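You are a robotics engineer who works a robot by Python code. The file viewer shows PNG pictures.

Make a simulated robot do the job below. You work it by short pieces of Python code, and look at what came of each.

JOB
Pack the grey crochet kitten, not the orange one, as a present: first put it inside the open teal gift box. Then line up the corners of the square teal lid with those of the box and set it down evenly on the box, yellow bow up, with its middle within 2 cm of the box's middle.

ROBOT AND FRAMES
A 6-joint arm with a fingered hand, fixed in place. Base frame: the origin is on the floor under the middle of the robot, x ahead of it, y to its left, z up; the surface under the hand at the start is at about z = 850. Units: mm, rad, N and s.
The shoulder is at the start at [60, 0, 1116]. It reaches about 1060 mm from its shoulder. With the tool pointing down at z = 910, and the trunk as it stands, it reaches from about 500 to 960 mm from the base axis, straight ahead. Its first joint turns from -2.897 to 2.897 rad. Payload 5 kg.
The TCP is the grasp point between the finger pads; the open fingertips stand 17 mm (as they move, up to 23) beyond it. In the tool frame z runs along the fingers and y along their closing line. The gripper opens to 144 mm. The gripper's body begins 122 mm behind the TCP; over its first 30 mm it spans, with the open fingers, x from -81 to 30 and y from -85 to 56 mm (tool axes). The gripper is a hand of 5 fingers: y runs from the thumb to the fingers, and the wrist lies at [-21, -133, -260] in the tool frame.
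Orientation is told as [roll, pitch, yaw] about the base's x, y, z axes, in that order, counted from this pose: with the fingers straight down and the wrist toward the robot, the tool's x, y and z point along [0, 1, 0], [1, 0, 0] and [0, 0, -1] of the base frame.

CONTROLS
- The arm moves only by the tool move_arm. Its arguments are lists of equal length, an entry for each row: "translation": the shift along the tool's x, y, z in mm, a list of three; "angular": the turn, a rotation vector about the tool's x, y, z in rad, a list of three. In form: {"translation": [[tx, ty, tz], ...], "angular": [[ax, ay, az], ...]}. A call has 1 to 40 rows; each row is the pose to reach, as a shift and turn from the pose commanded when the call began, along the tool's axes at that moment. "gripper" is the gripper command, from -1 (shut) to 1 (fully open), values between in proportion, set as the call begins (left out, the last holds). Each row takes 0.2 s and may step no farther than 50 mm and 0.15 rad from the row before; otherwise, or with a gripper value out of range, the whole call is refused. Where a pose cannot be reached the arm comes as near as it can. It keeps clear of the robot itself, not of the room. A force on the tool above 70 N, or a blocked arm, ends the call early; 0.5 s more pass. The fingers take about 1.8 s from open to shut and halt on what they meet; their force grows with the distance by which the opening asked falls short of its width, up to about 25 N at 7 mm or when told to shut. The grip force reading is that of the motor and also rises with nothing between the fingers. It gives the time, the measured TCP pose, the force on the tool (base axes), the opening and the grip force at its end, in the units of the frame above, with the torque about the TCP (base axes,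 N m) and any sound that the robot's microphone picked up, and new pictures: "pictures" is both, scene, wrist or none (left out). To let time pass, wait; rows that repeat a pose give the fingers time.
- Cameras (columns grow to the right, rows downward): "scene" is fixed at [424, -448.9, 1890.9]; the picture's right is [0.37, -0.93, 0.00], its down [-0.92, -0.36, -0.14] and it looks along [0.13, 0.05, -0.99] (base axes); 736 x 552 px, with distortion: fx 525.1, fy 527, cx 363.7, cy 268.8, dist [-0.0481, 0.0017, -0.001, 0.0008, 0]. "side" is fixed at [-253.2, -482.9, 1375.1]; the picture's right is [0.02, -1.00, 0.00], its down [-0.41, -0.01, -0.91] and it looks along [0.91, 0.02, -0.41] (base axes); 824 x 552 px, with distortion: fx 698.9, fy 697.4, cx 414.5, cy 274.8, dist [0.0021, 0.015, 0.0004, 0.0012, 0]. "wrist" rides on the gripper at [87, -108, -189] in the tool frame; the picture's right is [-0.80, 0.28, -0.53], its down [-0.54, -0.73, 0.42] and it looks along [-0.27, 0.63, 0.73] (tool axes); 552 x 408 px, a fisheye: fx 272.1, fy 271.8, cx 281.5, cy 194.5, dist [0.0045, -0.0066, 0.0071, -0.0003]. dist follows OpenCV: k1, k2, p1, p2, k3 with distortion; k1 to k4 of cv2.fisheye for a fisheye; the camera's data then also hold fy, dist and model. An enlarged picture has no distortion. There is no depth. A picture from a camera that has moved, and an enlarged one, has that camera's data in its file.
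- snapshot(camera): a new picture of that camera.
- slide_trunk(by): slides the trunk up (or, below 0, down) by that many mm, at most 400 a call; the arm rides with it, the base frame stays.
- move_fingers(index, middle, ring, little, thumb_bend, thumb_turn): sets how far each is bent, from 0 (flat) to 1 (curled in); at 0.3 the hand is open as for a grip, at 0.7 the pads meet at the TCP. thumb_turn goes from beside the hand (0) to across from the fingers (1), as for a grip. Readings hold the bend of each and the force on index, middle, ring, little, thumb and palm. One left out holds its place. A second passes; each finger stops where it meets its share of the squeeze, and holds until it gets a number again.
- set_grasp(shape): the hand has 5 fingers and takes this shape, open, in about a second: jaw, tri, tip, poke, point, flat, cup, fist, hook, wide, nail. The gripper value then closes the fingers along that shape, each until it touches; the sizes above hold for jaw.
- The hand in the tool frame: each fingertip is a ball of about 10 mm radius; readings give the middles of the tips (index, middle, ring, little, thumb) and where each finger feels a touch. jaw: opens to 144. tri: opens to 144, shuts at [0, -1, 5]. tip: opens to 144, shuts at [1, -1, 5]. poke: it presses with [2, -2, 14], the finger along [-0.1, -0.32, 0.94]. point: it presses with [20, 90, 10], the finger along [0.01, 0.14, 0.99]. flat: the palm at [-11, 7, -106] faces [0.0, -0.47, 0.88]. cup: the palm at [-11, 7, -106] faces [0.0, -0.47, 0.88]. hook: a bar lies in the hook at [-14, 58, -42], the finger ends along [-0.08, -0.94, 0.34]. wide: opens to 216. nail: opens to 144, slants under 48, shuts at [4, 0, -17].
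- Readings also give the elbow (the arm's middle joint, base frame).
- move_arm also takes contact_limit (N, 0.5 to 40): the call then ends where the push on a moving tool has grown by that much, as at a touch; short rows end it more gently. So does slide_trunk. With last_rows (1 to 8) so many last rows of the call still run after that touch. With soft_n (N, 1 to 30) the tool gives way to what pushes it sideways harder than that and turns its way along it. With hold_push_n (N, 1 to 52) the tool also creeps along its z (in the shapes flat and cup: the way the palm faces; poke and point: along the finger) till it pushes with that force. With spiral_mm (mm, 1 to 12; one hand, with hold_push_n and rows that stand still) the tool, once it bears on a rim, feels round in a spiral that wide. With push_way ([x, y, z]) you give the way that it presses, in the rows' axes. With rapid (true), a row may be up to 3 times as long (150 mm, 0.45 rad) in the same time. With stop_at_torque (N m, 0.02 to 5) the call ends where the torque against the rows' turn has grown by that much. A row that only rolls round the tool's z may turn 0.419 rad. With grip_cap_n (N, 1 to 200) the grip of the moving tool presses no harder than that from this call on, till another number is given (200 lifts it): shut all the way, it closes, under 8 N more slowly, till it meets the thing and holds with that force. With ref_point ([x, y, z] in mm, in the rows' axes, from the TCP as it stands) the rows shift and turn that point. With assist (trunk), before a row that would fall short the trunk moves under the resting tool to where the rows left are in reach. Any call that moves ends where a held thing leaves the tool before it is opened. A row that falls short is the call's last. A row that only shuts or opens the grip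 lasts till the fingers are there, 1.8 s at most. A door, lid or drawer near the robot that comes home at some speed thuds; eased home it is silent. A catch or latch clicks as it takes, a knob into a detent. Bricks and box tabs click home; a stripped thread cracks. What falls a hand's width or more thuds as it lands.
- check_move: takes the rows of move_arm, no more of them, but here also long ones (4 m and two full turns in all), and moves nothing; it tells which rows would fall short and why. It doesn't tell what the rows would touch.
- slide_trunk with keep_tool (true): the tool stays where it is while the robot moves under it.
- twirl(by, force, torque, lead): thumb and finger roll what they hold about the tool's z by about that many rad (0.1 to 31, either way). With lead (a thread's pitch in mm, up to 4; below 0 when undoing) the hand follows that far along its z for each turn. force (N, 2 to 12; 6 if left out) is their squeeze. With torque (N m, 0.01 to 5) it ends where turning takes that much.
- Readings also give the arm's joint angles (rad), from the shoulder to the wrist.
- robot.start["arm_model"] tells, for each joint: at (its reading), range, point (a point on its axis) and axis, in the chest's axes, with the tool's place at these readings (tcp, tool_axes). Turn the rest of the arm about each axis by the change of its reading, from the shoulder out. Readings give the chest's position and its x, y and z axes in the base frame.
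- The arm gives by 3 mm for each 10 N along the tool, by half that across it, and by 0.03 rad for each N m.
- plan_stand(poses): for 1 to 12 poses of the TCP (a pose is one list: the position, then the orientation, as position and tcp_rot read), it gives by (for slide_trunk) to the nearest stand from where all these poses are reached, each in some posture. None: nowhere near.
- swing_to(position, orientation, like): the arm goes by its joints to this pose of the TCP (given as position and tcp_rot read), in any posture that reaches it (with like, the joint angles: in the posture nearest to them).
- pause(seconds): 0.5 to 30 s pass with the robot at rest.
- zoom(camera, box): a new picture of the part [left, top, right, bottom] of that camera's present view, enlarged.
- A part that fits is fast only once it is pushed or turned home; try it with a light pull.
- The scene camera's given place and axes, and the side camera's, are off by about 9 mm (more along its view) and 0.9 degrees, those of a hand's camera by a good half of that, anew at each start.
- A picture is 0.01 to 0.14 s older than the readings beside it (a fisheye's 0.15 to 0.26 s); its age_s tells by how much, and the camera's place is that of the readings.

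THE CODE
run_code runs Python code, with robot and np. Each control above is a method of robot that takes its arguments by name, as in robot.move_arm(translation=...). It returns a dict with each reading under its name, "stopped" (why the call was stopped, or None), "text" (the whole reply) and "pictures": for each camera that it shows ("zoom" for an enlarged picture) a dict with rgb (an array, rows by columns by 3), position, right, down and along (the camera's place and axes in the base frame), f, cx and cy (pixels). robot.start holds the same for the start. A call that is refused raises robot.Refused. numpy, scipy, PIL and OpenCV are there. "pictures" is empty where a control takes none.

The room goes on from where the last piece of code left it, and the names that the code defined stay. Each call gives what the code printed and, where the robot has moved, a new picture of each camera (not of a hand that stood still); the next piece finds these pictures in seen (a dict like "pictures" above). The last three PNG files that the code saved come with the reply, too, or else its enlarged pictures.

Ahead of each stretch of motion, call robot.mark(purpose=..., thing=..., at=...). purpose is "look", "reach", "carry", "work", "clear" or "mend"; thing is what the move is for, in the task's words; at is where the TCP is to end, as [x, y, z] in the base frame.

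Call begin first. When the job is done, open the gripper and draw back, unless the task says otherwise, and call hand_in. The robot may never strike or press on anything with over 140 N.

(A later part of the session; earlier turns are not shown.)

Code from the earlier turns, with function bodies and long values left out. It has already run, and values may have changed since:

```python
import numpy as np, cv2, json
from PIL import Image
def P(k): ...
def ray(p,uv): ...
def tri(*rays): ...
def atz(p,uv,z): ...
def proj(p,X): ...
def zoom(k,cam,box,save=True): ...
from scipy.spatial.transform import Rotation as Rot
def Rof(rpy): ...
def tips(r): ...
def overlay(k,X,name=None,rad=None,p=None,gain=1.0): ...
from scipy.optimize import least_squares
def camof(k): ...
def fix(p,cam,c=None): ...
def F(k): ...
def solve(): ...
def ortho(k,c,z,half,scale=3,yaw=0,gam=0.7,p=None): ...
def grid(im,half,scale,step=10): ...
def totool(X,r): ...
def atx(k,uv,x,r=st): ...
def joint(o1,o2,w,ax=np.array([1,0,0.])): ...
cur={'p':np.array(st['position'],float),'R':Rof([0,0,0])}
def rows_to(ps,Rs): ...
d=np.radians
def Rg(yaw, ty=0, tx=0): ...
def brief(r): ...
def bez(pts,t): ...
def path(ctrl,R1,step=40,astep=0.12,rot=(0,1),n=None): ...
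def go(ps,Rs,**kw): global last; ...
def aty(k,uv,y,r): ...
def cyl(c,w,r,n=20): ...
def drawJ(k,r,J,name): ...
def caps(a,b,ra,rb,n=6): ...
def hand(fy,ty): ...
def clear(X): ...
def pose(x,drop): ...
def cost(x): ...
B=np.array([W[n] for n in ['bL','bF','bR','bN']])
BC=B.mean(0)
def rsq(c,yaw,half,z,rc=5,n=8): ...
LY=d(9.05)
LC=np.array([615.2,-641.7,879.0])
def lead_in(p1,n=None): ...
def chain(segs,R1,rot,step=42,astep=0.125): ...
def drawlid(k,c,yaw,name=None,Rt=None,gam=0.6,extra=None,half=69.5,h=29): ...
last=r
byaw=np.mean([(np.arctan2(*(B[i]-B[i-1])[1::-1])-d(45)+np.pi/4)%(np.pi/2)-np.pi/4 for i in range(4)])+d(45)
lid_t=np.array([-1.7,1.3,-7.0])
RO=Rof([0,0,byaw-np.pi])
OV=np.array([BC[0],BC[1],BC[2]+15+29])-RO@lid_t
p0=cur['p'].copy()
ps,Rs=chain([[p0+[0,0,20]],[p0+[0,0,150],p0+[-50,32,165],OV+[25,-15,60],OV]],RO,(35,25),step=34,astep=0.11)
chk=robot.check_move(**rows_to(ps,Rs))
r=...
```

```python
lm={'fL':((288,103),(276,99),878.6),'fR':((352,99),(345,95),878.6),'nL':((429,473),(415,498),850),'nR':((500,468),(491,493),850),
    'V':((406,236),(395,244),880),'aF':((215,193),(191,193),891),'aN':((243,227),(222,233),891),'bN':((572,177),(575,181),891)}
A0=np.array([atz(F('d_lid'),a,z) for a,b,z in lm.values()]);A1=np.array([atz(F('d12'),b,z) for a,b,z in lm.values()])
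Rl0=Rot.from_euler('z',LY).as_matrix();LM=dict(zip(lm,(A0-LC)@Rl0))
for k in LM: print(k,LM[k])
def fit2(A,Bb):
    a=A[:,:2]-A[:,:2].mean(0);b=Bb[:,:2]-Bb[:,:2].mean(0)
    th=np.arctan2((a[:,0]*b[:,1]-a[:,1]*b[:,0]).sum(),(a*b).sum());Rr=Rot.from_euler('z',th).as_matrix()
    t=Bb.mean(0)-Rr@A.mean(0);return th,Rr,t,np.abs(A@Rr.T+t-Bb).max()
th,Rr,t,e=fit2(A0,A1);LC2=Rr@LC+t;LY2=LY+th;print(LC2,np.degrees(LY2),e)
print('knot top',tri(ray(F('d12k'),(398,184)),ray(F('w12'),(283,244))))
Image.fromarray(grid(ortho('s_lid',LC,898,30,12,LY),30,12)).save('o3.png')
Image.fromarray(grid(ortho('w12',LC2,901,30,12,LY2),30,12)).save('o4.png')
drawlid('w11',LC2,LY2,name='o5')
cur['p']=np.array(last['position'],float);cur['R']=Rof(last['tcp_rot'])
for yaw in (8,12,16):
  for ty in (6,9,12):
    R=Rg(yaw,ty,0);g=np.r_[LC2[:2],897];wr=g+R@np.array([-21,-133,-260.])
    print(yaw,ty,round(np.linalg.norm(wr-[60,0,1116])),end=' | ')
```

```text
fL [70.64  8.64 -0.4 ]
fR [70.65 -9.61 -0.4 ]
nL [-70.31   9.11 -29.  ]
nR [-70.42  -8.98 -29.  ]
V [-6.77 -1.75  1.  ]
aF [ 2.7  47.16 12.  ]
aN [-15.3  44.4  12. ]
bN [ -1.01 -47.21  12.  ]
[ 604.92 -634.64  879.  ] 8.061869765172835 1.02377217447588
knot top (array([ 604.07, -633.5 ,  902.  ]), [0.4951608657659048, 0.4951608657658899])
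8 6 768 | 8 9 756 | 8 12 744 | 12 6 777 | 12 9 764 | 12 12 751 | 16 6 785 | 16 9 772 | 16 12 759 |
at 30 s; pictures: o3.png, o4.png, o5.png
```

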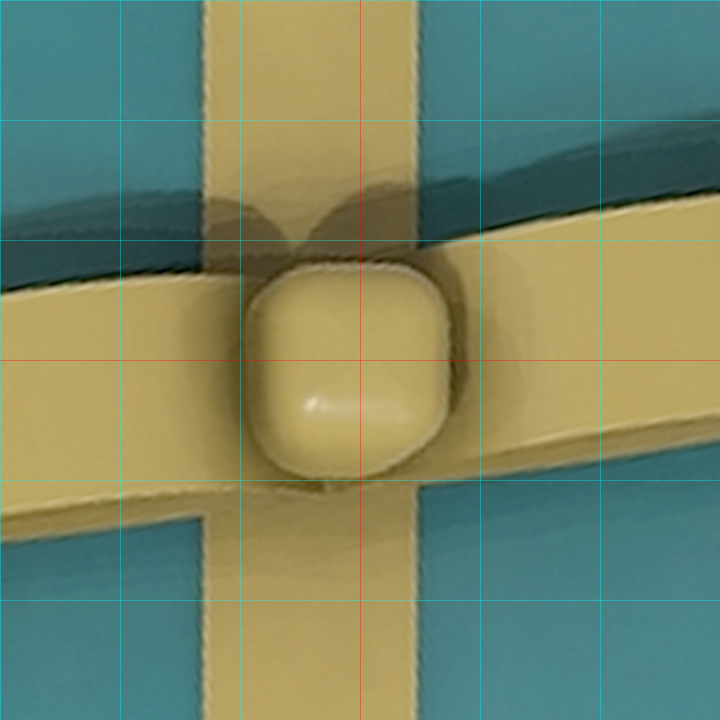

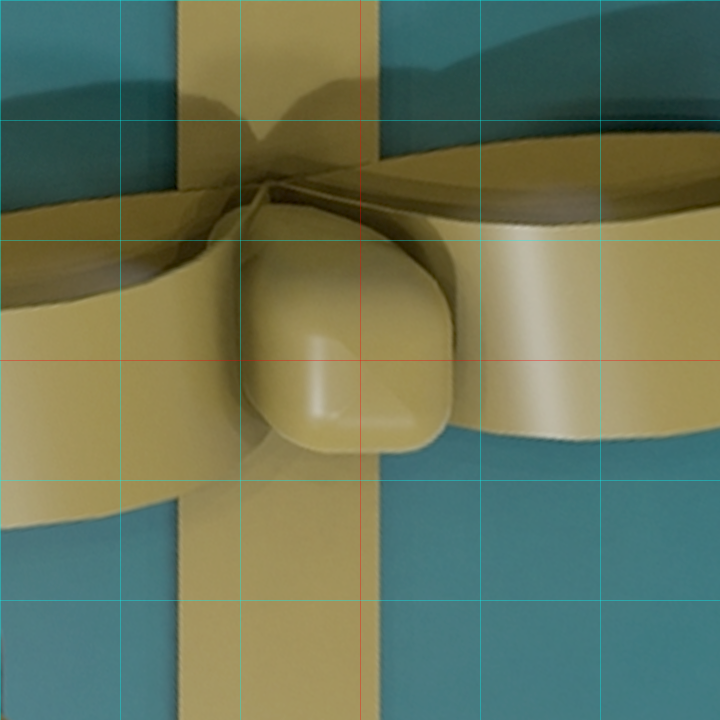

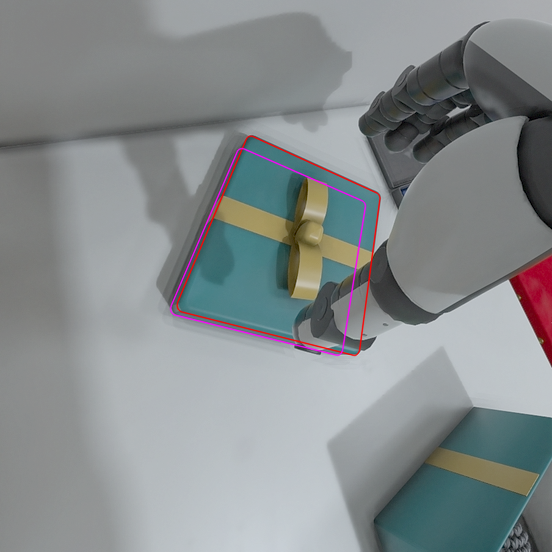

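```python
KN=np.array([604.6,-634.0,891.5])     # where the two fingertips' middles are to be
RP=Rg(np.degrees(LY2),11,0)
GP=KN-RP@np.array([0.5,0,5.0])
PP=GP-45*RP[:,2]
ps,Rs=path([cur['p']+[-8,6,0],PP-15*RP[:,2],PP],RP,step=30,astep=0.145,rot=(0,1))
print(len(ps),GP,PP)
chk=robot.check_move(**rows_to(ps+[GP],Rs+[RP]));print(chk['text'][:200])
if chk['text'].startswith('every row'):
    robot.mark(purpose='mend',thing='square teal lid',at=GP.tolist())
    r=robot.set_grasp(shape='tip');print(r['fingertips'])
    r=go(ps,Rs,gripper=-0.45);brief(r);r13=r
    zoom('d13','side',[460,225,620,385],save=False)
    zoom('w13','wrist',[170,150,370,370],save=False)
    T13=tips(r13)
    overlay('d13',np.vstack([T13[[0,4]],KN+[0,0,11.5]]),name='d13',rad=10,p=F('d13'),gain=1.5)
    overlay('w13',np.vstack([T13[[0,4]],KN+[0,0,11.5]]),name='w13',rad=10,p=F('w13'),gain=1.5)
```

```text
18 [ 604.54 -633.54  896.5 ] [ 603.33 -625.04  940.68]
every row is in reach
fingertips at the last pose, as now bent (base frame): [[675.0, -616.0, 886.0], [676.0, -639.0, 892.0], [682.0, -660.0, 901.0], [681.0, -677.0, 929.0], [532.0, -644.0, 889.0]]
[[0.7, 79.1, 4.7], [-12.5, -4.6, -60.6], [-35.2, -9.8, -70.7], [-50.5, -13.0, -80.5], [-0.1, -83.2, 2.5]]
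cmd [ 603.33 -625.04  940.68] err [-3.23  0.14 -1.38] rot err [ 0.29 -0.12 -0.02]
stopped : None
time : 35.1
position : [600.1, -624.9, 939.3]
tcp_rot : [-0.194, 0.005, 0.14]
force : [0.3, 0.2, 0.4]
wrist_torque : [0.0, -0.02, -0.02]
opening : 40.4
grasp_force : 0.1
bend : [0.58, 0.93, 0.95, 0.96, 0.59, 1.0]
finger forces : [0.0, 0.0, 0.0, 0.0, 0.1, 0.0]
fingertips : [[0.9, 29.8, 5.7], [-12.4, -4.7, -67.4], [-35.7, -10.2, -78.2], [-50.5, -11.5, -87.0], [0.0, -31.2, 4.4]]
joint angles : [0.988, 1.047, 0.0, 0.756, 0.305, 1.133, -1.761]
elbow : [240.4, -272.3, 1257.6]
chest position : [1.4, -2.8, 1115.4]
joints allow a turn about the tool's z of : [0.698, -0.175]
at 35 s; pictures: scene, wrist, side, d13.png, w13.png
```

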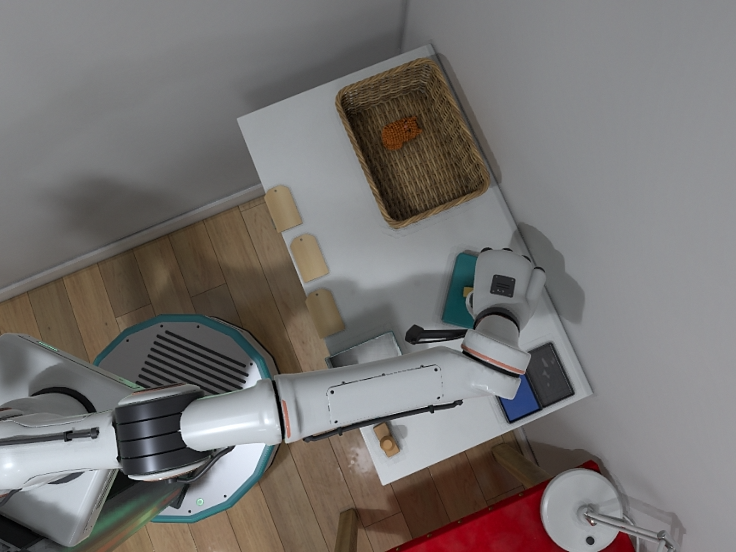

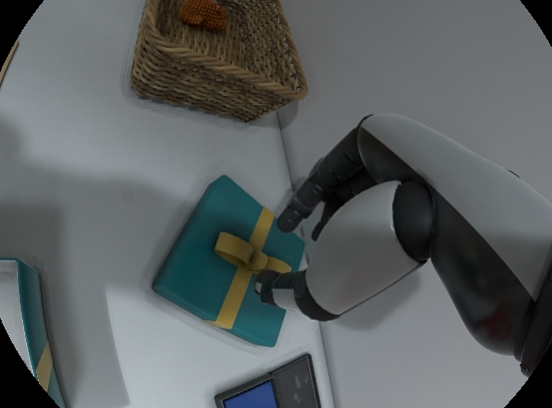

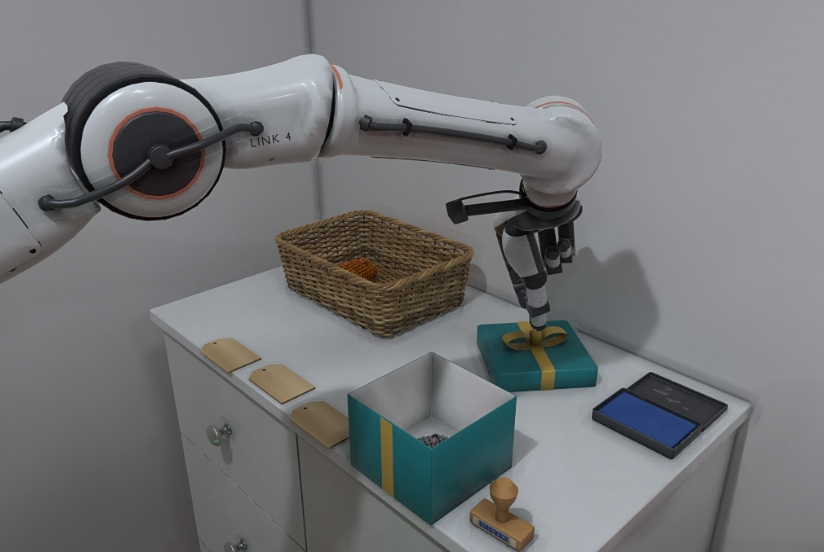

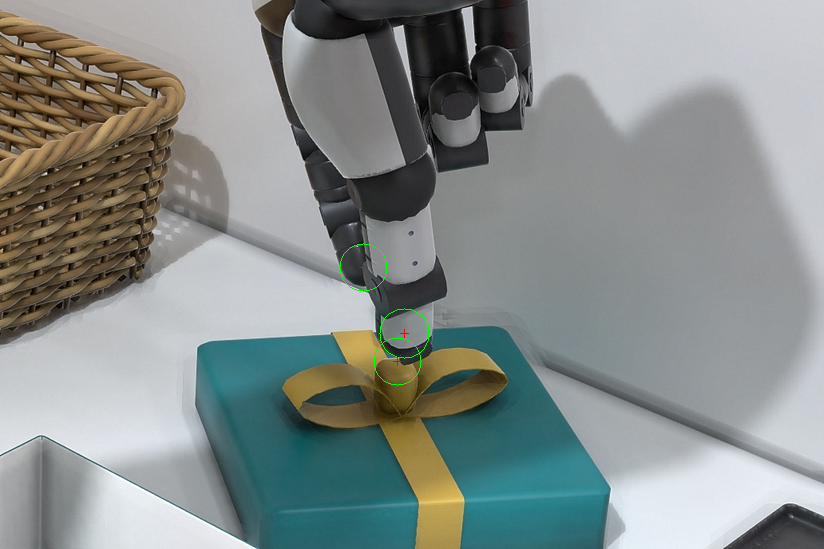

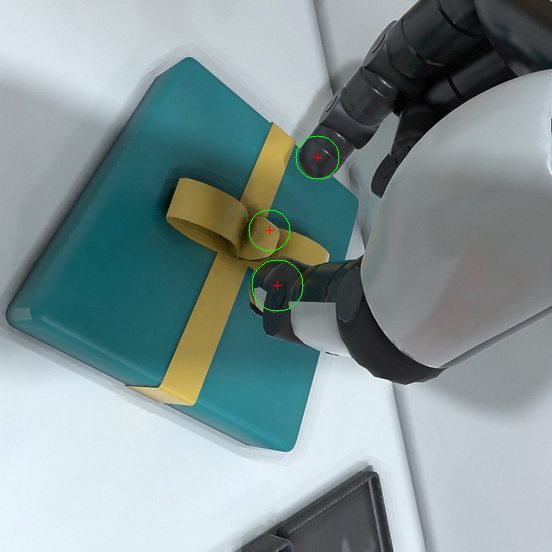

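```python
cur['p']=np.array(last['position'],float)-np.array([-1.0,0,0])
ps,Rs=path([GP-20*RP[:,2],GP],RP,step=13)
robot.mark(purpose='mend',thing='square teal lid',at=GP.tolist())
r=go(ps,Rs);brief(r);r14=r
T14=tips(r14);Rl2=Rot.from_euler('z',LY2).as_matrix();print((T14[[0,4]]-KN)@Rl2)
zoom('d14','side',[480,275,600,365],save=False)
zoom('w14','wrist',[220,185,330,315],save=False)
overlay('d14',np.vstack([T14[[0,4]],KN+[0,0,11.5]]),name='d14',rad=10,p=F('d14'),gain=1.5)
overlay('w14',np.vstack([T14[[0,4]],KN+[0,0,11.5]]),name='w14',rad=10,p=F('w14'),gain=1.5)
```

```text
cmd [ 604.54 -633.54  896.5 ] err [-0.24  0.34  1.5 ] rot err [ 0.25 -0.    0.11]
stopped : None
time : 36.5
position : [604.3, -633.2, 898.0]
tcp_rot : [-0.192, 0.004, 0.138]
force : [0.4, 1.2, 2.6]
wrist_torque : [0.02, -0.08, 0.06]
opening : 40.9
grasp_force : 0.1
bend : [0.59, 0.93, 0.95, 0.96, 0.59, 1.0]
finger forces : [2.8, 0.1, 0.1, 0.0, 0.0, 0.0]
fingertips : [[0.9, 29.8, 5.7], [-12.4, -4.7, -67.4], [-35.7, -10.2, -78.2], [-50.5, -11.5, -87.0], [0.0, -31.2, 4.4]]
joint angles : [0.99, 1.134, 0.0, 0.705, 0.333, 1.101, -1.778]
elbow : [244.8, -282.4, 1232.3]
chest position : [1.3, -2.6, 1115.4]
touch : [[4.6, 32.4, 18.6], None, None, None, None]
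joints allow a turn about the tool's z of : [0.698, 0.0]
[[ 29.59   0.55   0.61]
 [-31.4    0.08   2.31]]
at 36 s; pictures: scene, wrist, side, d14.png, w14.png
```

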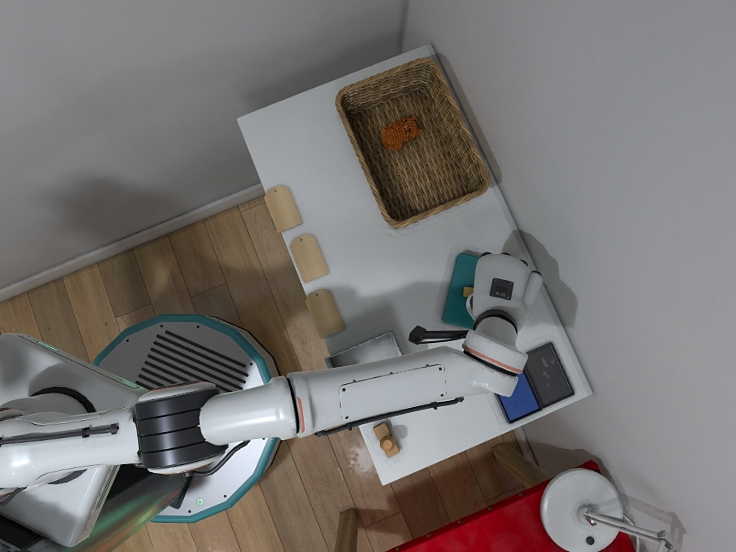

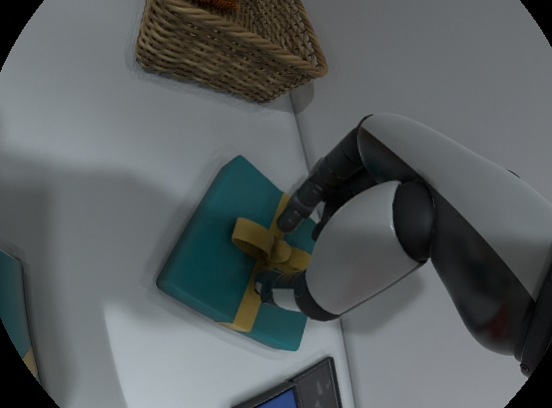

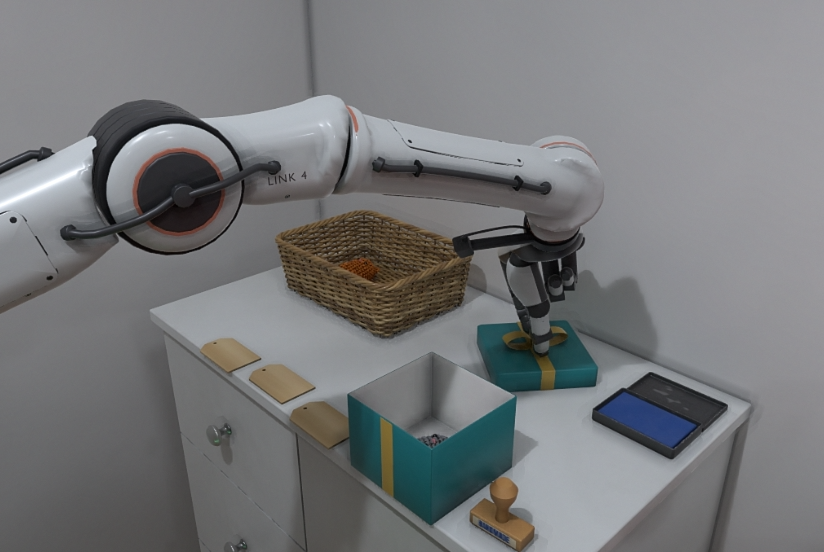

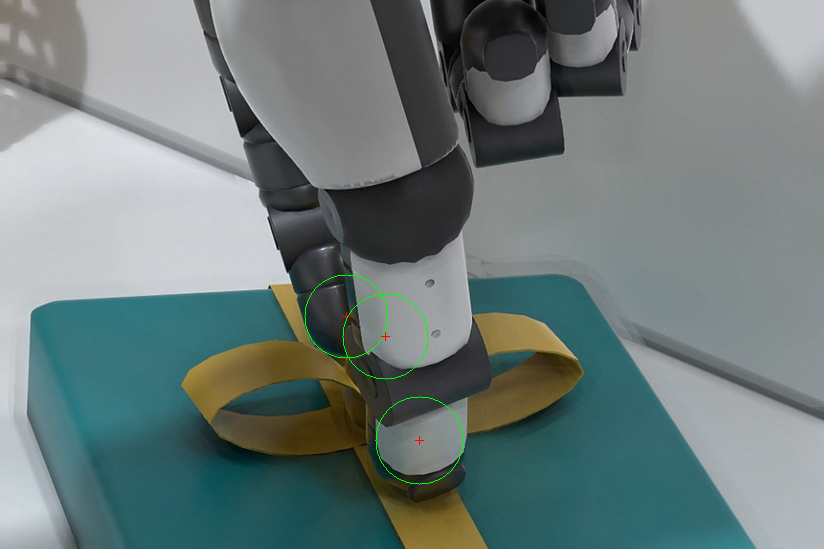

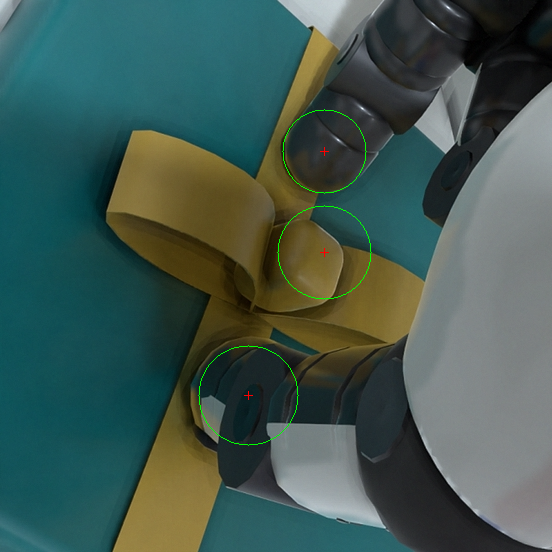

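```python
p1=cur['p']+np.array([-0.8,-0.1,2.6])
r=go([p1]*6,[RP]*6,gripper=-1,grip_cap_n=18);print(r['text']);r15=r
zoom('d15','side',[480,275,600,365],save=True)
zoom('w15','wrist',[220,185,330,315],save=False)
Image.fromarray((255*(P('w15')['rgb']/255.)**0.6).astype(np.uint8)).save('w15.png')
```

```text
cmd [ 603.74 -633.64  899.1 ] err [ 0.16  0.44 -0.7 ] rot err [ 0.31 -0.    0.1 ]
time: 38.2
position: [603.9, -633.2, 898.4]
tcp_rot: [-0.192, 0.005, 0.138]
force: [0.3, -0.6, -0.4]
mean force: [-0.15, 0.02, 0.16]
wrist_torque: [0.03, 0.0, -0.04]
opening: 12.9
grasp_force: 17.7
shape: tip
bend: [0.67, 0.95, 0.97, 0.98, 0.66, 1.0]
finger forces: [15.5, 0.0, 0.0, 0.1, 15.5, 0.0]
fingertips: [[2.1, 14.5, 4.4], [-11.9, -6.0, -71.3], [-35.2, -10.2, -81.9], [-51.7, -11.6, -91.2], [-0.3, -16.7, 4.0]]
touch: [[1.4, 6.9, 5.2], -, -, -, [-0.4, -8.8, 3.9]]
joint angles: [0.99, 1.129, 0.0, 0.71, 0.33, 1.101, -1.777]
elbow: [246.3, -281.8, 1231.6]
joints allow a turn about the tool's z of: [0.698, -0.175]
trunk travel left (down, up): [-525.0, 65.0]
chest position: [1.4, -2.8, 1115.3]
chest axes: [[1.0, 0.0, -0.001], [0.0, 1.0, 0.0016], [0.001, -0.0016, 1.0]]
at 38 s; pictures: scene, wrist, side, d15.png, w15.png
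```

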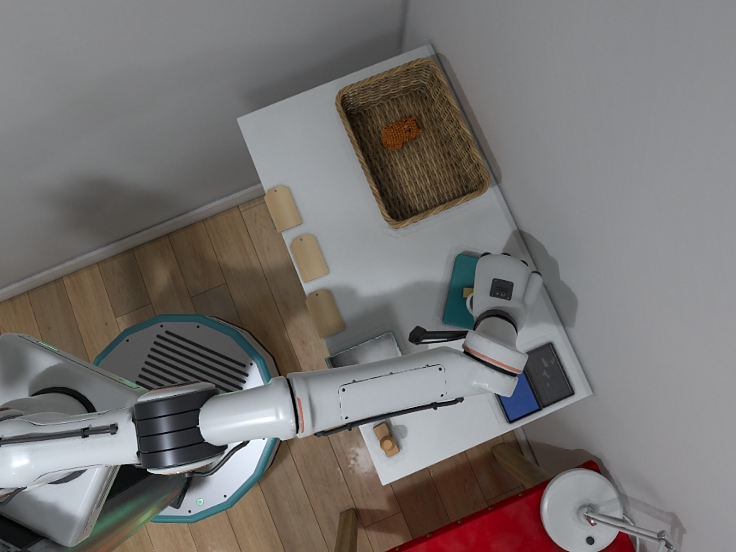

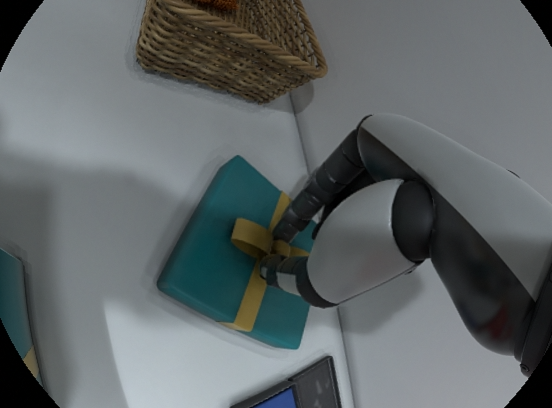

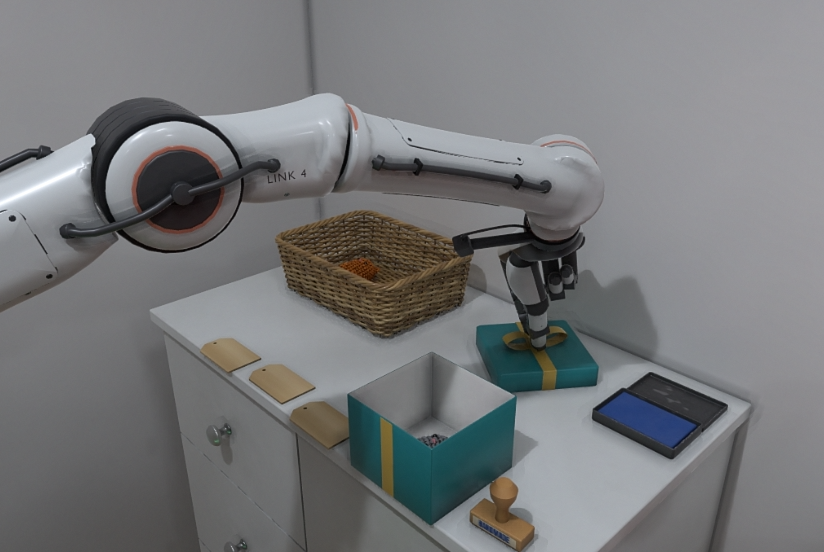

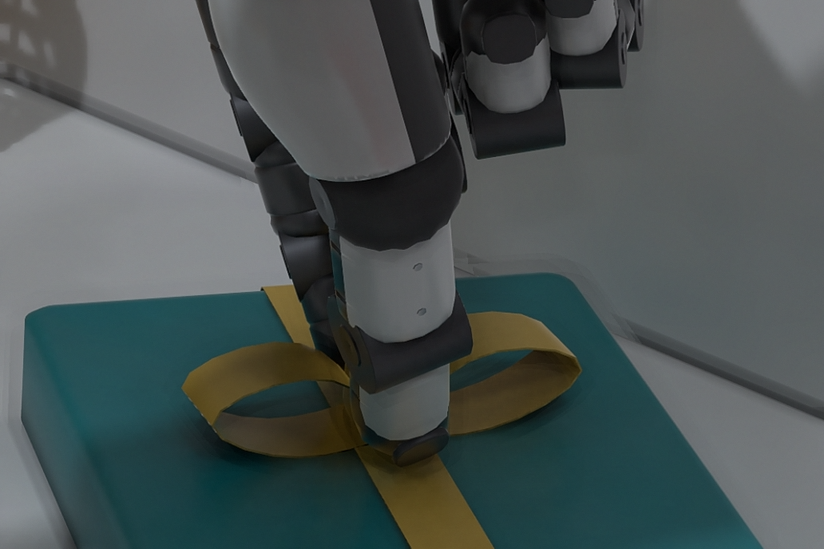

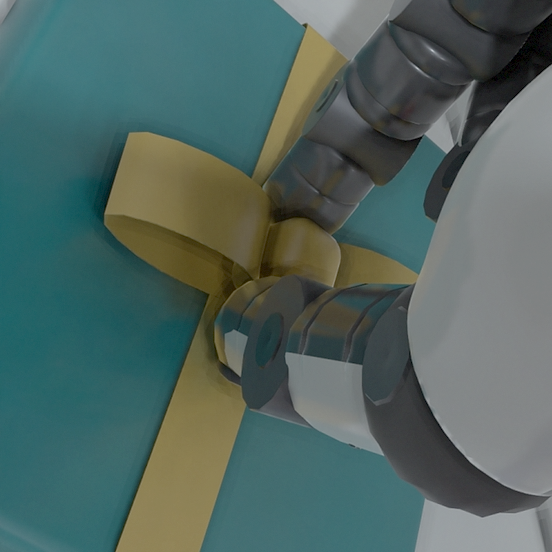

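```python
zoom('w15b','wrist',[140,140,360,365],save=False)
robot.mark(purpose='carry',thing='square teal lid',at=[float(BC[0]),float(BC[1]),969.0])
ps,Rs=path([cur['p']+[-2,2,25]],RP,step=9)
r=go(ps,Rs);print(r['text']);r16=r
zoom('w16b','wrist',[140,140,360,365],save=False)
zoom('d16','side',[460,275,620,395],save=True)
a=P('w15b')['rgb'].astype(float);b=P('w16b')['rgb'].astype(float)
Image.fromarray(np.clip(np.hstack([a,b,0.5*(a+b)])*1.6,0,255).astype(np.uint8)).save('cmp.png')
```

```text
cmd [ 601.74 -631.64  924.1 ] err [-0.34  1.74 -0.9 ] rot err [ 0.31 -0.    0.1 ]
time: 39.5
position: [601.4, -629.9, 923.2]
tcp_rot: [-0.192, 0.005, 0.138]
force: [-0.3, 0.2, -0.7]
wrist_torque: [0.0, -0.01, 0.0]
opening: 12.6
grasp_force: 18.4
shape: tip
bend: [0.67, 1.0, 1.0, 1.0, 0.66, 1.0]
finger forces: [16.5, 0.0, 0.0, 0.0, 16.5, 0.0]
fingertips: [[1.0, 13.4, 5.5], [-11.6, -3.4, -83.9], [-36.0, -7.0, -92.9], [-52.5, -7.6, -99.9], [-0.3, -16.7, 4.0]]
touch: [[1.6, 6.6, 5.3], -, -, -, [0.3, -8.4, 4.0]]
joint angles: [0.991, 1.089, 0.0, 0.719, 0.309, 1.131, -1.765]
elbow: [240.7, -275.1, 1243.6]
joints allow a turn about the tool's z of: [0.698, -0.175]
trunk travel left (down, up): [-525.0, 65.0]
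chest position: [1.5, -2.8, 1115.3]
chest axes: [[1.0, 0.0, -0.001], [0.0, 1.0, 0.0016], [0.001, -0.0016, 1.0]]
at 39 s; pictures: scene, wrist, side, d16.png, cmp.png
```

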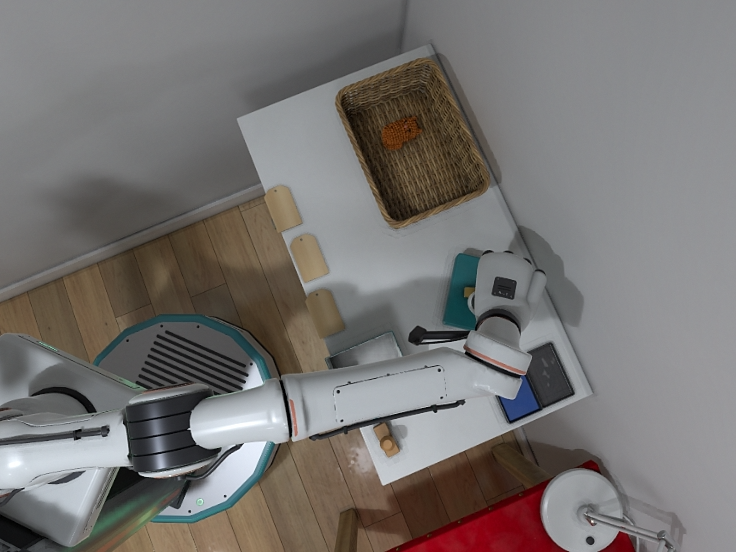

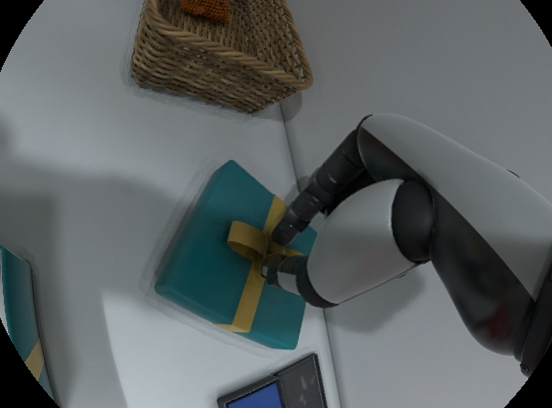

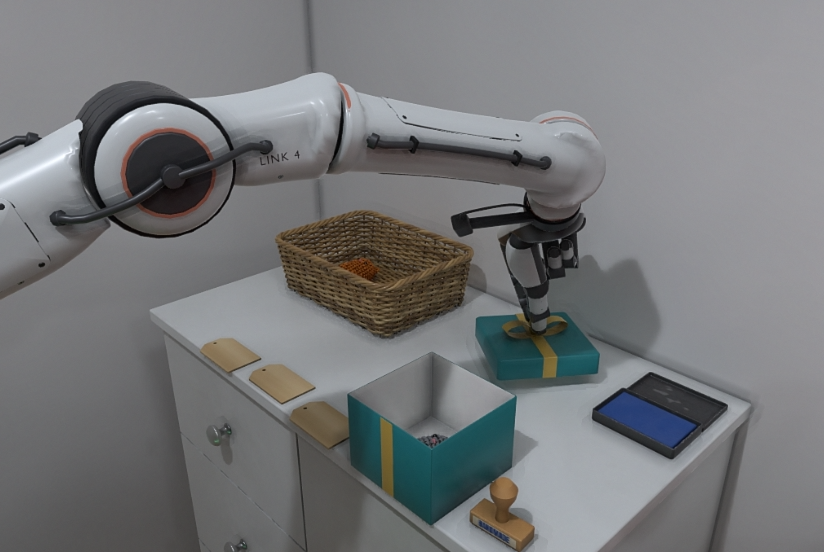

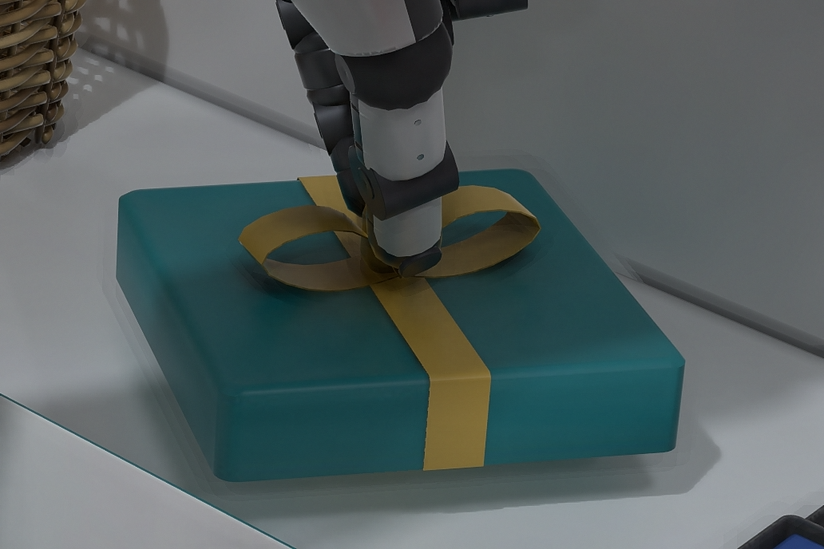

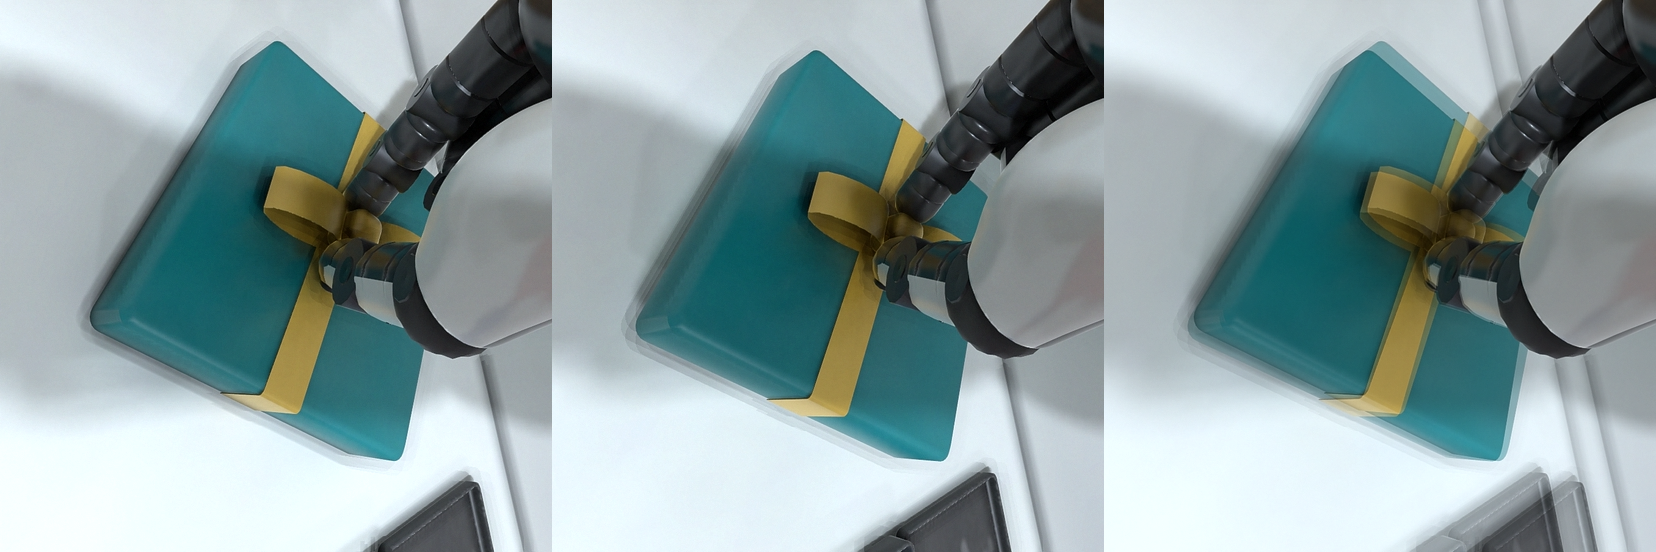

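```python
from scipy.spatial import ConvexHull
from scipy import ndimage as ndi
dirs=np.array([[np.cos(a)*np.cos(b),np.sin(a)*np.cos(b),np.sin(b)] for b in np.linspace(-np.pi/2,np.pi/2,9) for a in np.linspace(0,2*np.pi,24,endpoint=False)])
def rbox(half,h,r):
    return np.vstack([np.array([sx*(half-r),sy*(half-r),z])+r*dirs[(dirs[:,0]*sx>=-1e-6)&(dirs[:,1]*sy>=-1e-6)&(dirs[:,2]*sz>=-1e-6)] for sx in(1,-1) for sy in(1,-1) for z,sz in((-r,1),(-h+r,-1))])
def edges(k,minv=0.0):
    im=P(k)['rgb'].astype(float);im=cv2.GaussianBlur(im,(0,0),0.7)
    s=im.sum(2)+1;teal=((im[...,1]+im[...,2])/2-im[...,0])/(s/3)
    m=teal>0.42
    m=ndi.binary_opening(m,iterations=2)
    cs,_=cv2.findContours(m.astype(np.uint8),cv2.RETR_LIST,cv2.CHAIN_APPROX_NONE)
    sm=cv2.GaussianBlur(m.astype(float),(0,0),2.0);gy,gx=np.gradient(sm);out=[]
    t=np.arange(-4,4.01,0.25)
    for c in cs:
        for x,y in c[::2,0]:
            if min(x,y)<6 or x>m.shape[1]-7 or y>m.shape[0]-7: continue
            n=-np.array([gx[y,x],gy[y,x]]);nn=np.linalg.norm(n)
            if nn<1e-3: continue
            n/=nn
            pr=np.stack([ndi.map_coordinates(im[...,ch],[y+t*n[1],x+t*n[0]],order=1) for ch in range(3)],1)
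            o=pr[-1]
            if (o.max()-o.min())/o.mean()>0.2 or o.mean()<minv: continue
            red=pr[:,0];mid=(red[2]+red[-3])/2
            if red[-3]-red[2]<15: continue
            i=np.argmax(red>mid)
            if i==0: continue
            tt=t[i-1]+0.25*(mid-red[i-1])/(red[i]-red[i-1])
            out.append([x+tt*n[0],y+tt*n[1]])
    return np.array(out)
def sdist(p,X,E):
    uv=proj(p,X);eq=ConvexHull(uv).equations
    return (E@eq[:,:2].T+eq[:,2]).max(1)
DIM=[69.5,29,4.0]
def fitlid(keys,c0,Rm0,marks=(),dims=False,gate=(14,5,2.5),level=False,Eall=None):
    Es={k:edges(k,45) for k in keys} if Eall is None else Eall;Fs={k:F(k) for k in list(keys)+[m[0] for m in marks]}
    x=np.r_[np.zeros(6),DIM]
    def un(x): return c0+x[:3],Rot.from_rotvec(x[3:6]/70).as_matrix()@Rm0,(x[6:] if dims else DIM)
    for g in gate:
        c,Rm,dm=un(x);M=rbox(*dm)@Rm.T+c
        sc={k:((c-Fs[k]['position'])@Fs[k]['along'])/Fs[k]['f'] for k in Fs}
        sel={k:Es[k][np.abs(sdist(Fs[k],M,Es[k]))*sc[k]<g*0.5] for k in keys}
        def res(x):
            c,Rm,dm=un(x);M=rbox(*dm)@Rm.T+c;r=[sdist(Fs[k],M,sel[k])*sc[k]*(200/max(len(sel[k]),200))**.5 for k in keys]
            r+=[(proj(Fs[k],Rm@np.array(X)+c)[0]-uv)*sc[k]*3 for k,X,uv in marks]
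            r+=[x[:6]*0.02,(x[6:]-DIM)*0.02]
            if level: r+=[x[3:5]*100]
            return np.concatenate(r)
        s=least_squares(res,x,loss='soft_l1',f_scale=0.4,diff_step=None);x=s.x
    c,Rm,dm=un(x);M=rbox(*dm)@Rm.T+c
    print('lid',c,'rpy',Rot.from_matrix(Rm).as_euler('xyz',degrees=True),np.array(dm),{k:(len(sel[k]),round(float(np.std(sdist(Fs[k],M,sel[k]))*sc[k]),2),round(float(np.mean(sdist(Fs[k],M,sel[k]))*sc[k]),2)) for k in keys})
    return c,Rm,dm,sel
def showfit(k,c,Rm,sel=None,name=None):
    p=F(k);im=(255*(p['rgb']/255.)**0.6).astype(np.uint8).copy();uv=proj(p,rbox(*DIM)@Rm.T+c);h=uv[ConvexHull(uv).vertices]
    cv2.polylines(im,[(h*8).round().astype(np.int32)],True,(255,0,0),1,cv2.LINE_AA,3)
    if sel is not None and k in sel:
        for x,y in sel[k]: im[int(round(y)),int(round(x))]=(0,255,0)
    Image.fromarray(im).save((name or k+'_fit')+'.png')
c,Rm,dm,sel=fitlid(['s_lid','d_lid'],LC,Rl0,dims=True,level=True);DIM=list(dm);LC0,RM0=c,Rm
c15,R15,_,sel=fitlid(['w15b','d15'],LC2,Rl2)
c15w,R15w,_,_=fitlid(['w15b'],c15,R15)
c16,R16,_,sel=fitlid(['w16b','d16'],c15+[-2.5,3.3,22],R15)
c16w,R16w,_,_=fitlid(['w16b'],c16,R16)
for nm,c,Rm,r in [('15',c15,R15,r15),('15w',c15w,R15w,r15),('16',c16,R16,r16),('16w',c16w,R16w,r16)]:
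    print(nm,'top middle in tool',totool(c,r)[0],'knot pt',totool(c+Rm@[0,0,15],r)[0])
showfit('w16b',c16,R16,sel);showfit('d16',c16,R16,sel)
```

```text
lid [ 615.57 -641.74  880.48] rpy [-0.    0.    9.02] [69.85 33.65  6.02] {'s_lid': (467, 0.17, 0.02), 'd_lid': (624, 0.26, -0.04)}
lid [ 602.94 -633.63  882.88] rpy [-0.03  1.28  9.07] [69.85 33.65  6.02] {'w15b': (153, 0.41, 0.25), 'd15': (329, 0.14, -0.1)}
lid [ 602.76 -634.53  883.26] rpy [0.4  0.37 9.36] [69.85 33.65  6.02] {'w15b': (153, 0.16, -0.0)}
lid [ 600.03 -632.42  901.11] rpy [0.54 3.44 9.62] [69.85 33.65  6.02] {'w16b': (213, 0.32, 0.11), 'd16': (432, 0.22, -0.09)}
lid [ 599.82 -632.56  901.48] rpy [0.43 3.03 9.63] [69.85 33.65  6.02] {'w16b': (213, 0.26, -0.02)}
15 top middle in tool [ 2.68 -0.93 15.3 ] knot pt [-0.17 -0.67  0.57]
15w top middle in tool [ 1.75 -1.24 15.09] knot pt [-1.21 -1.21  0.39]
16 top middle in tool [ 1.95 -1.59 22.14] knot pt [-1.02 -0.76  7.46]
16w top middle in tool [ 1.77 -1.82 21.79] knot pt [-1.18 -1.1   7.1 ]
at 39 s; pictures: w16b_fit.png, d16_fit.png
```

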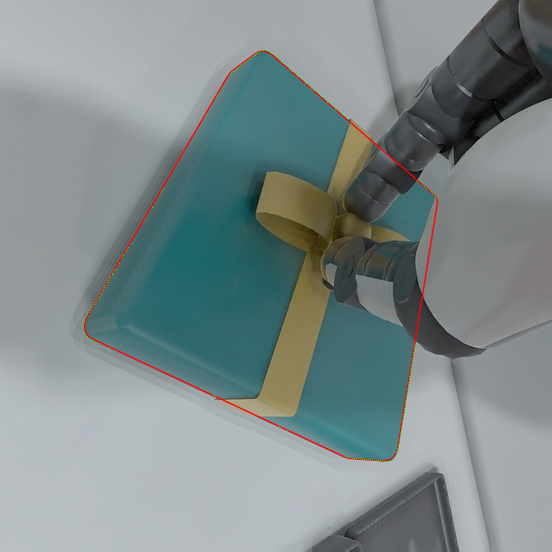

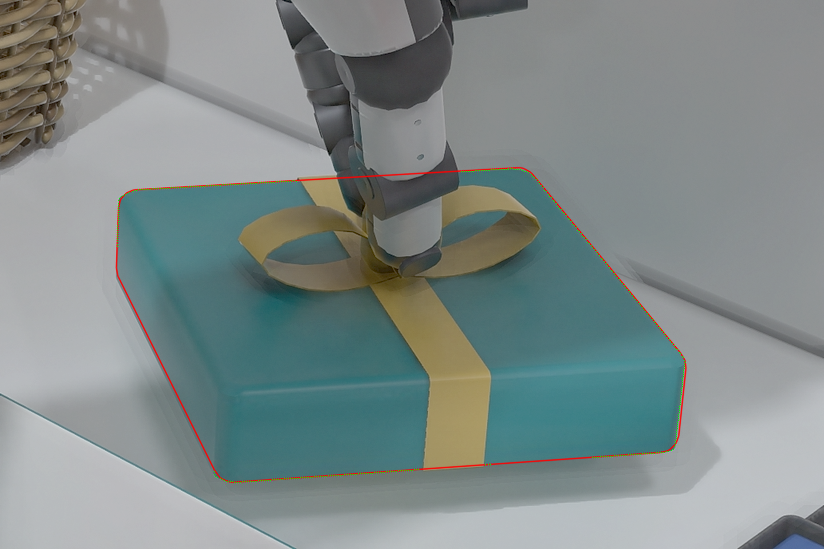

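```python
zoom('w17a','wrist',[140,140,360,365],save=False)
r=robot.pause(seconds=1.0);print(r['text']);r17=r
zoom('w17b','wrist',[140,140,360,365],save=False)
zoom('d17','side',[460,275,620,395],save=False)
for k,rr in [('w16b',r16),('w17a',r16),('w17b',r17)]:
    c,Rm,_,_=fitlid([k],c16,R16);print(k,totool(c,rr)[0])
c17,R17,_,sel=fitlid(['w17b','d17'],c16,R16)
zoom('w17k','wrist',[245,215,313,283],save=False)
Image.fromarray((255*(P('w17k')['rgb']/255.)**0.55).astype(np.uint8)).save('w17k.png')
zoom('d17k','side',[505,300,577,348],save=False)
Image.fromarray((255*(P('d17k')['rgb']/255.)**0.55).astype(np.uint8)).save('d17k.png')
```

```text
time: 40.5
position: [601.5, -629.8, 923.1]
tcp_rot: [-0.192, 0.005, 0.138]
force: [0.6, 0.2, -0.5]
mean force: [-0.1, -0.02, -0.36]
wrist_torque: [0.03, 0.03, 0.02]
opening: 12.6
grasp_force: 18.0
shape: tip
bend: [0.67, 1.0, 1.0, 1.0, 0.66, 1.0]
finger forces: [16.5, 0.0, 0.1, 0.1, 16.6, 0.0]
fingertips: [[1.0, 13.4, 5.5], [-11.6, -3.4, -83.9], [-36.0, -7.0, -92.9], [-52.5, -7.6, -99.9], [-0.3, -16.7, 4.0]]
touch: [[1.6, 6.2, 5.1], -, -, -, [0.1, -9.2, 4.1]]
joint angles: [0.991, 1.091, 0.0, 0.719, 0.309, 1.131, -1.765]
elbow: [240.7, -275.1, 1243.6]
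trunk travel left (down, up): [-525.0, 65.0]
chest position: [1.4, -2.8, 1115.4]
chest axes: [[1.0, 0.0, -0.001], [0.0, 1.0, 0.0016], [0.001, -0.0016, 1.0]]
lid [ 599.82 -632.56  901.48] rpy [0.43 3.03 9.63] [69.85 33.65  6.02] {'w16b': (213, 0.26, -0.02)}
w16b [ 1.77 -1.82 21.79]
lid [ 599.88 -632.63  901.43] rpy [0.44 3.03 9.62] [69.85 33.65  6.02] {'w17a': (221, 0.27, -0.01)}
w17a [ 1.71 -1.77 21.86]
lid [ 599.8  -632.47  901.46] rpy [0.45 3.01 9.7 ] [69.85 33.65  6.02] {'w17b': (216, 0.25, -0.02)}
w17b [ 1.76 -1.94 21.72]
lid [ 599.99 -632.24  900.95] rpy [0.65 3.47 9.75] [69.85 33.65  6.02] {'w17b': (217, 0.4, 0.14), 'd17': (429, 0.32, -0.14)}
at 40 s; pictures: scene, wrist, side, w17k.png, d17k.png
```

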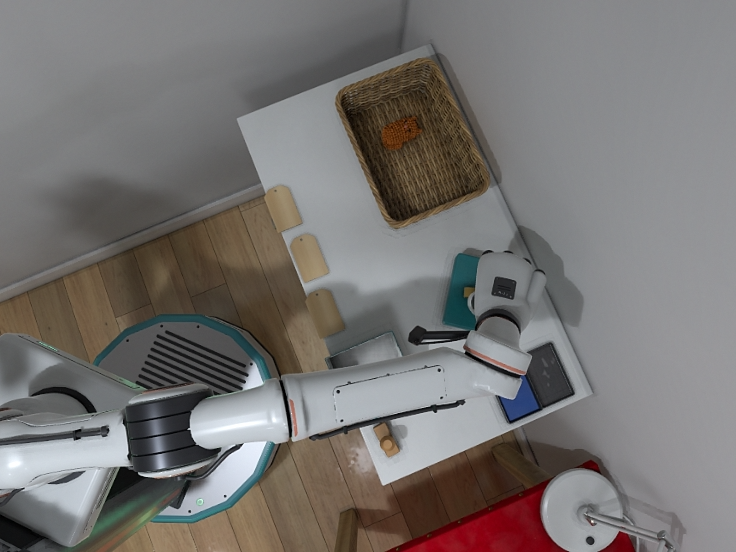

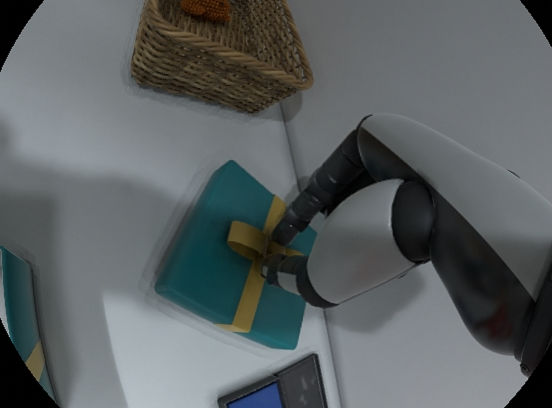

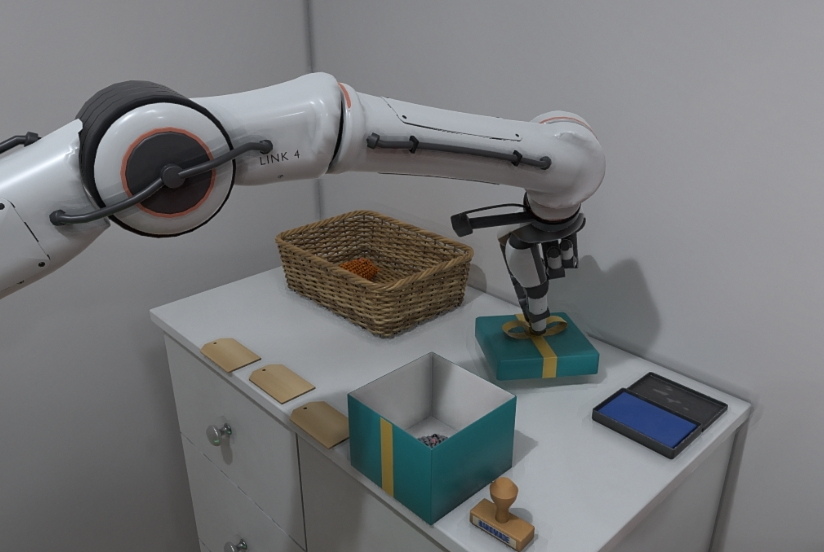

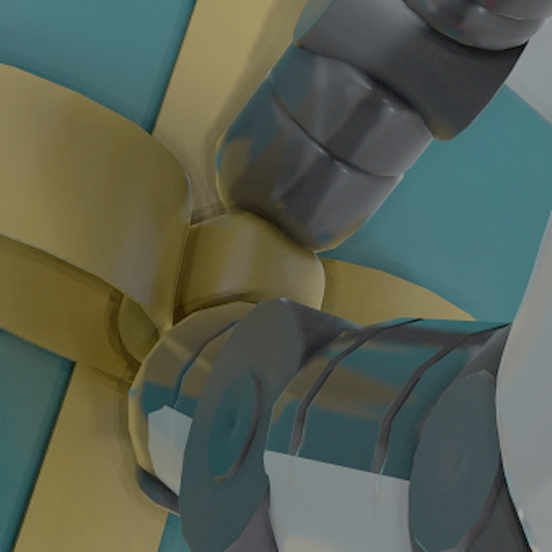

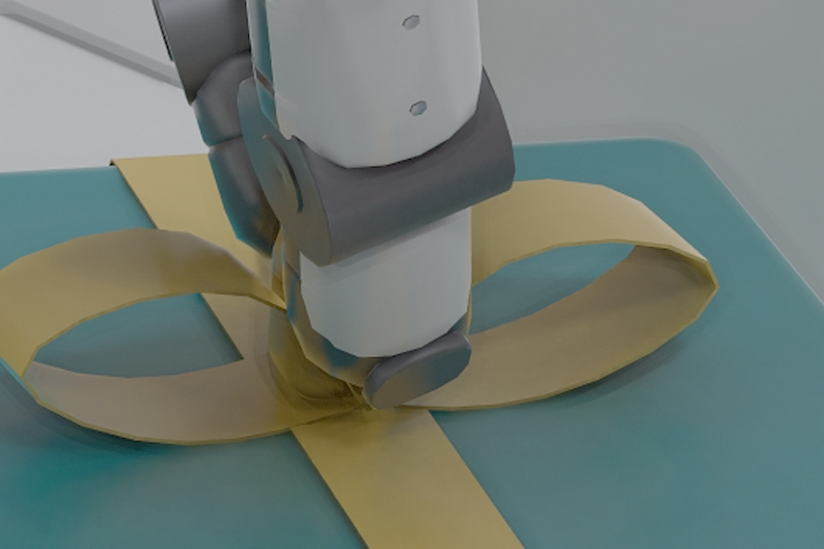

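```python
ps,Rs=path([cur['p']+[-2,1,15]],RP,step=6)
r=go(ps,Rs);print(r['text']);r18=r
zoom('w18','wrist',[140,140,360,365],save=False)
c,Rm,_,_=fitlid(['w18'],c16w+np.array(r['position'])-np.array(r17['position']),R16w);print(totool(c,r)[0])
c18,R18=c,Rm
```

```text
cmd [ 599.74 -630.64  939.1 ] err [-1.24  1.44 -0.1 ] rot err [ 0.31 -0.    0.1 ]
time: 41.6
position: [598.5, -629.2, 939.0]
tcp_rot: [-0.192, 0.005, 0.138]
force: [-0.6, -0.1, 0.2]
wrist_torque: [-0.02, -0.03, 0.0]
opening: 12.5
grasp_force: 18.3
shape: tip
bend: [0.67, 1.0, 1.0, 1.0, 0.66, 1.0]
finger forces: [16.5, 0.1, 0.0, 0.1, 16.4, 0.0]
fingertips: [[1.0, 13.4, 5.5], [-11.6, -3.4, -83.9], [-36.0, -7.0, -92.9], [-52.5, -7.6, -99.9], [-0.3, -16.7, 4.0]]
touch: [[1.2, 6.3, 5.3], -, -, -, [0.4, -8.8, 4.0]]
joint angles: [0.993, 1.068, 0.0, 0.723, 0.295, 1.152, -1.761]
elbow: [238.3, -277.5, 1249.7]
joints allow a turn about the tool's z of: [0.698, -0.175]
trunk travel left (down, up): [-525.0, 65.0]
chest position: [1.4, -2.8, 1115.3]
chest axes: [[1.0, 0.0, -0.001], [0.0, 1.0, 0.0016], [0.001, -0.0016, 1.0]]
lid [ 597.72 -631.97  916.2 ] rpy [0.39 3.4  9.43] [69.85 33.65  6.02] {'w18': (305, 0.21, -0.01)}
[ 1.77 -1.04 22.89]
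at 42 s; pictures: scene, wrist, side, 136_zoom.png
```

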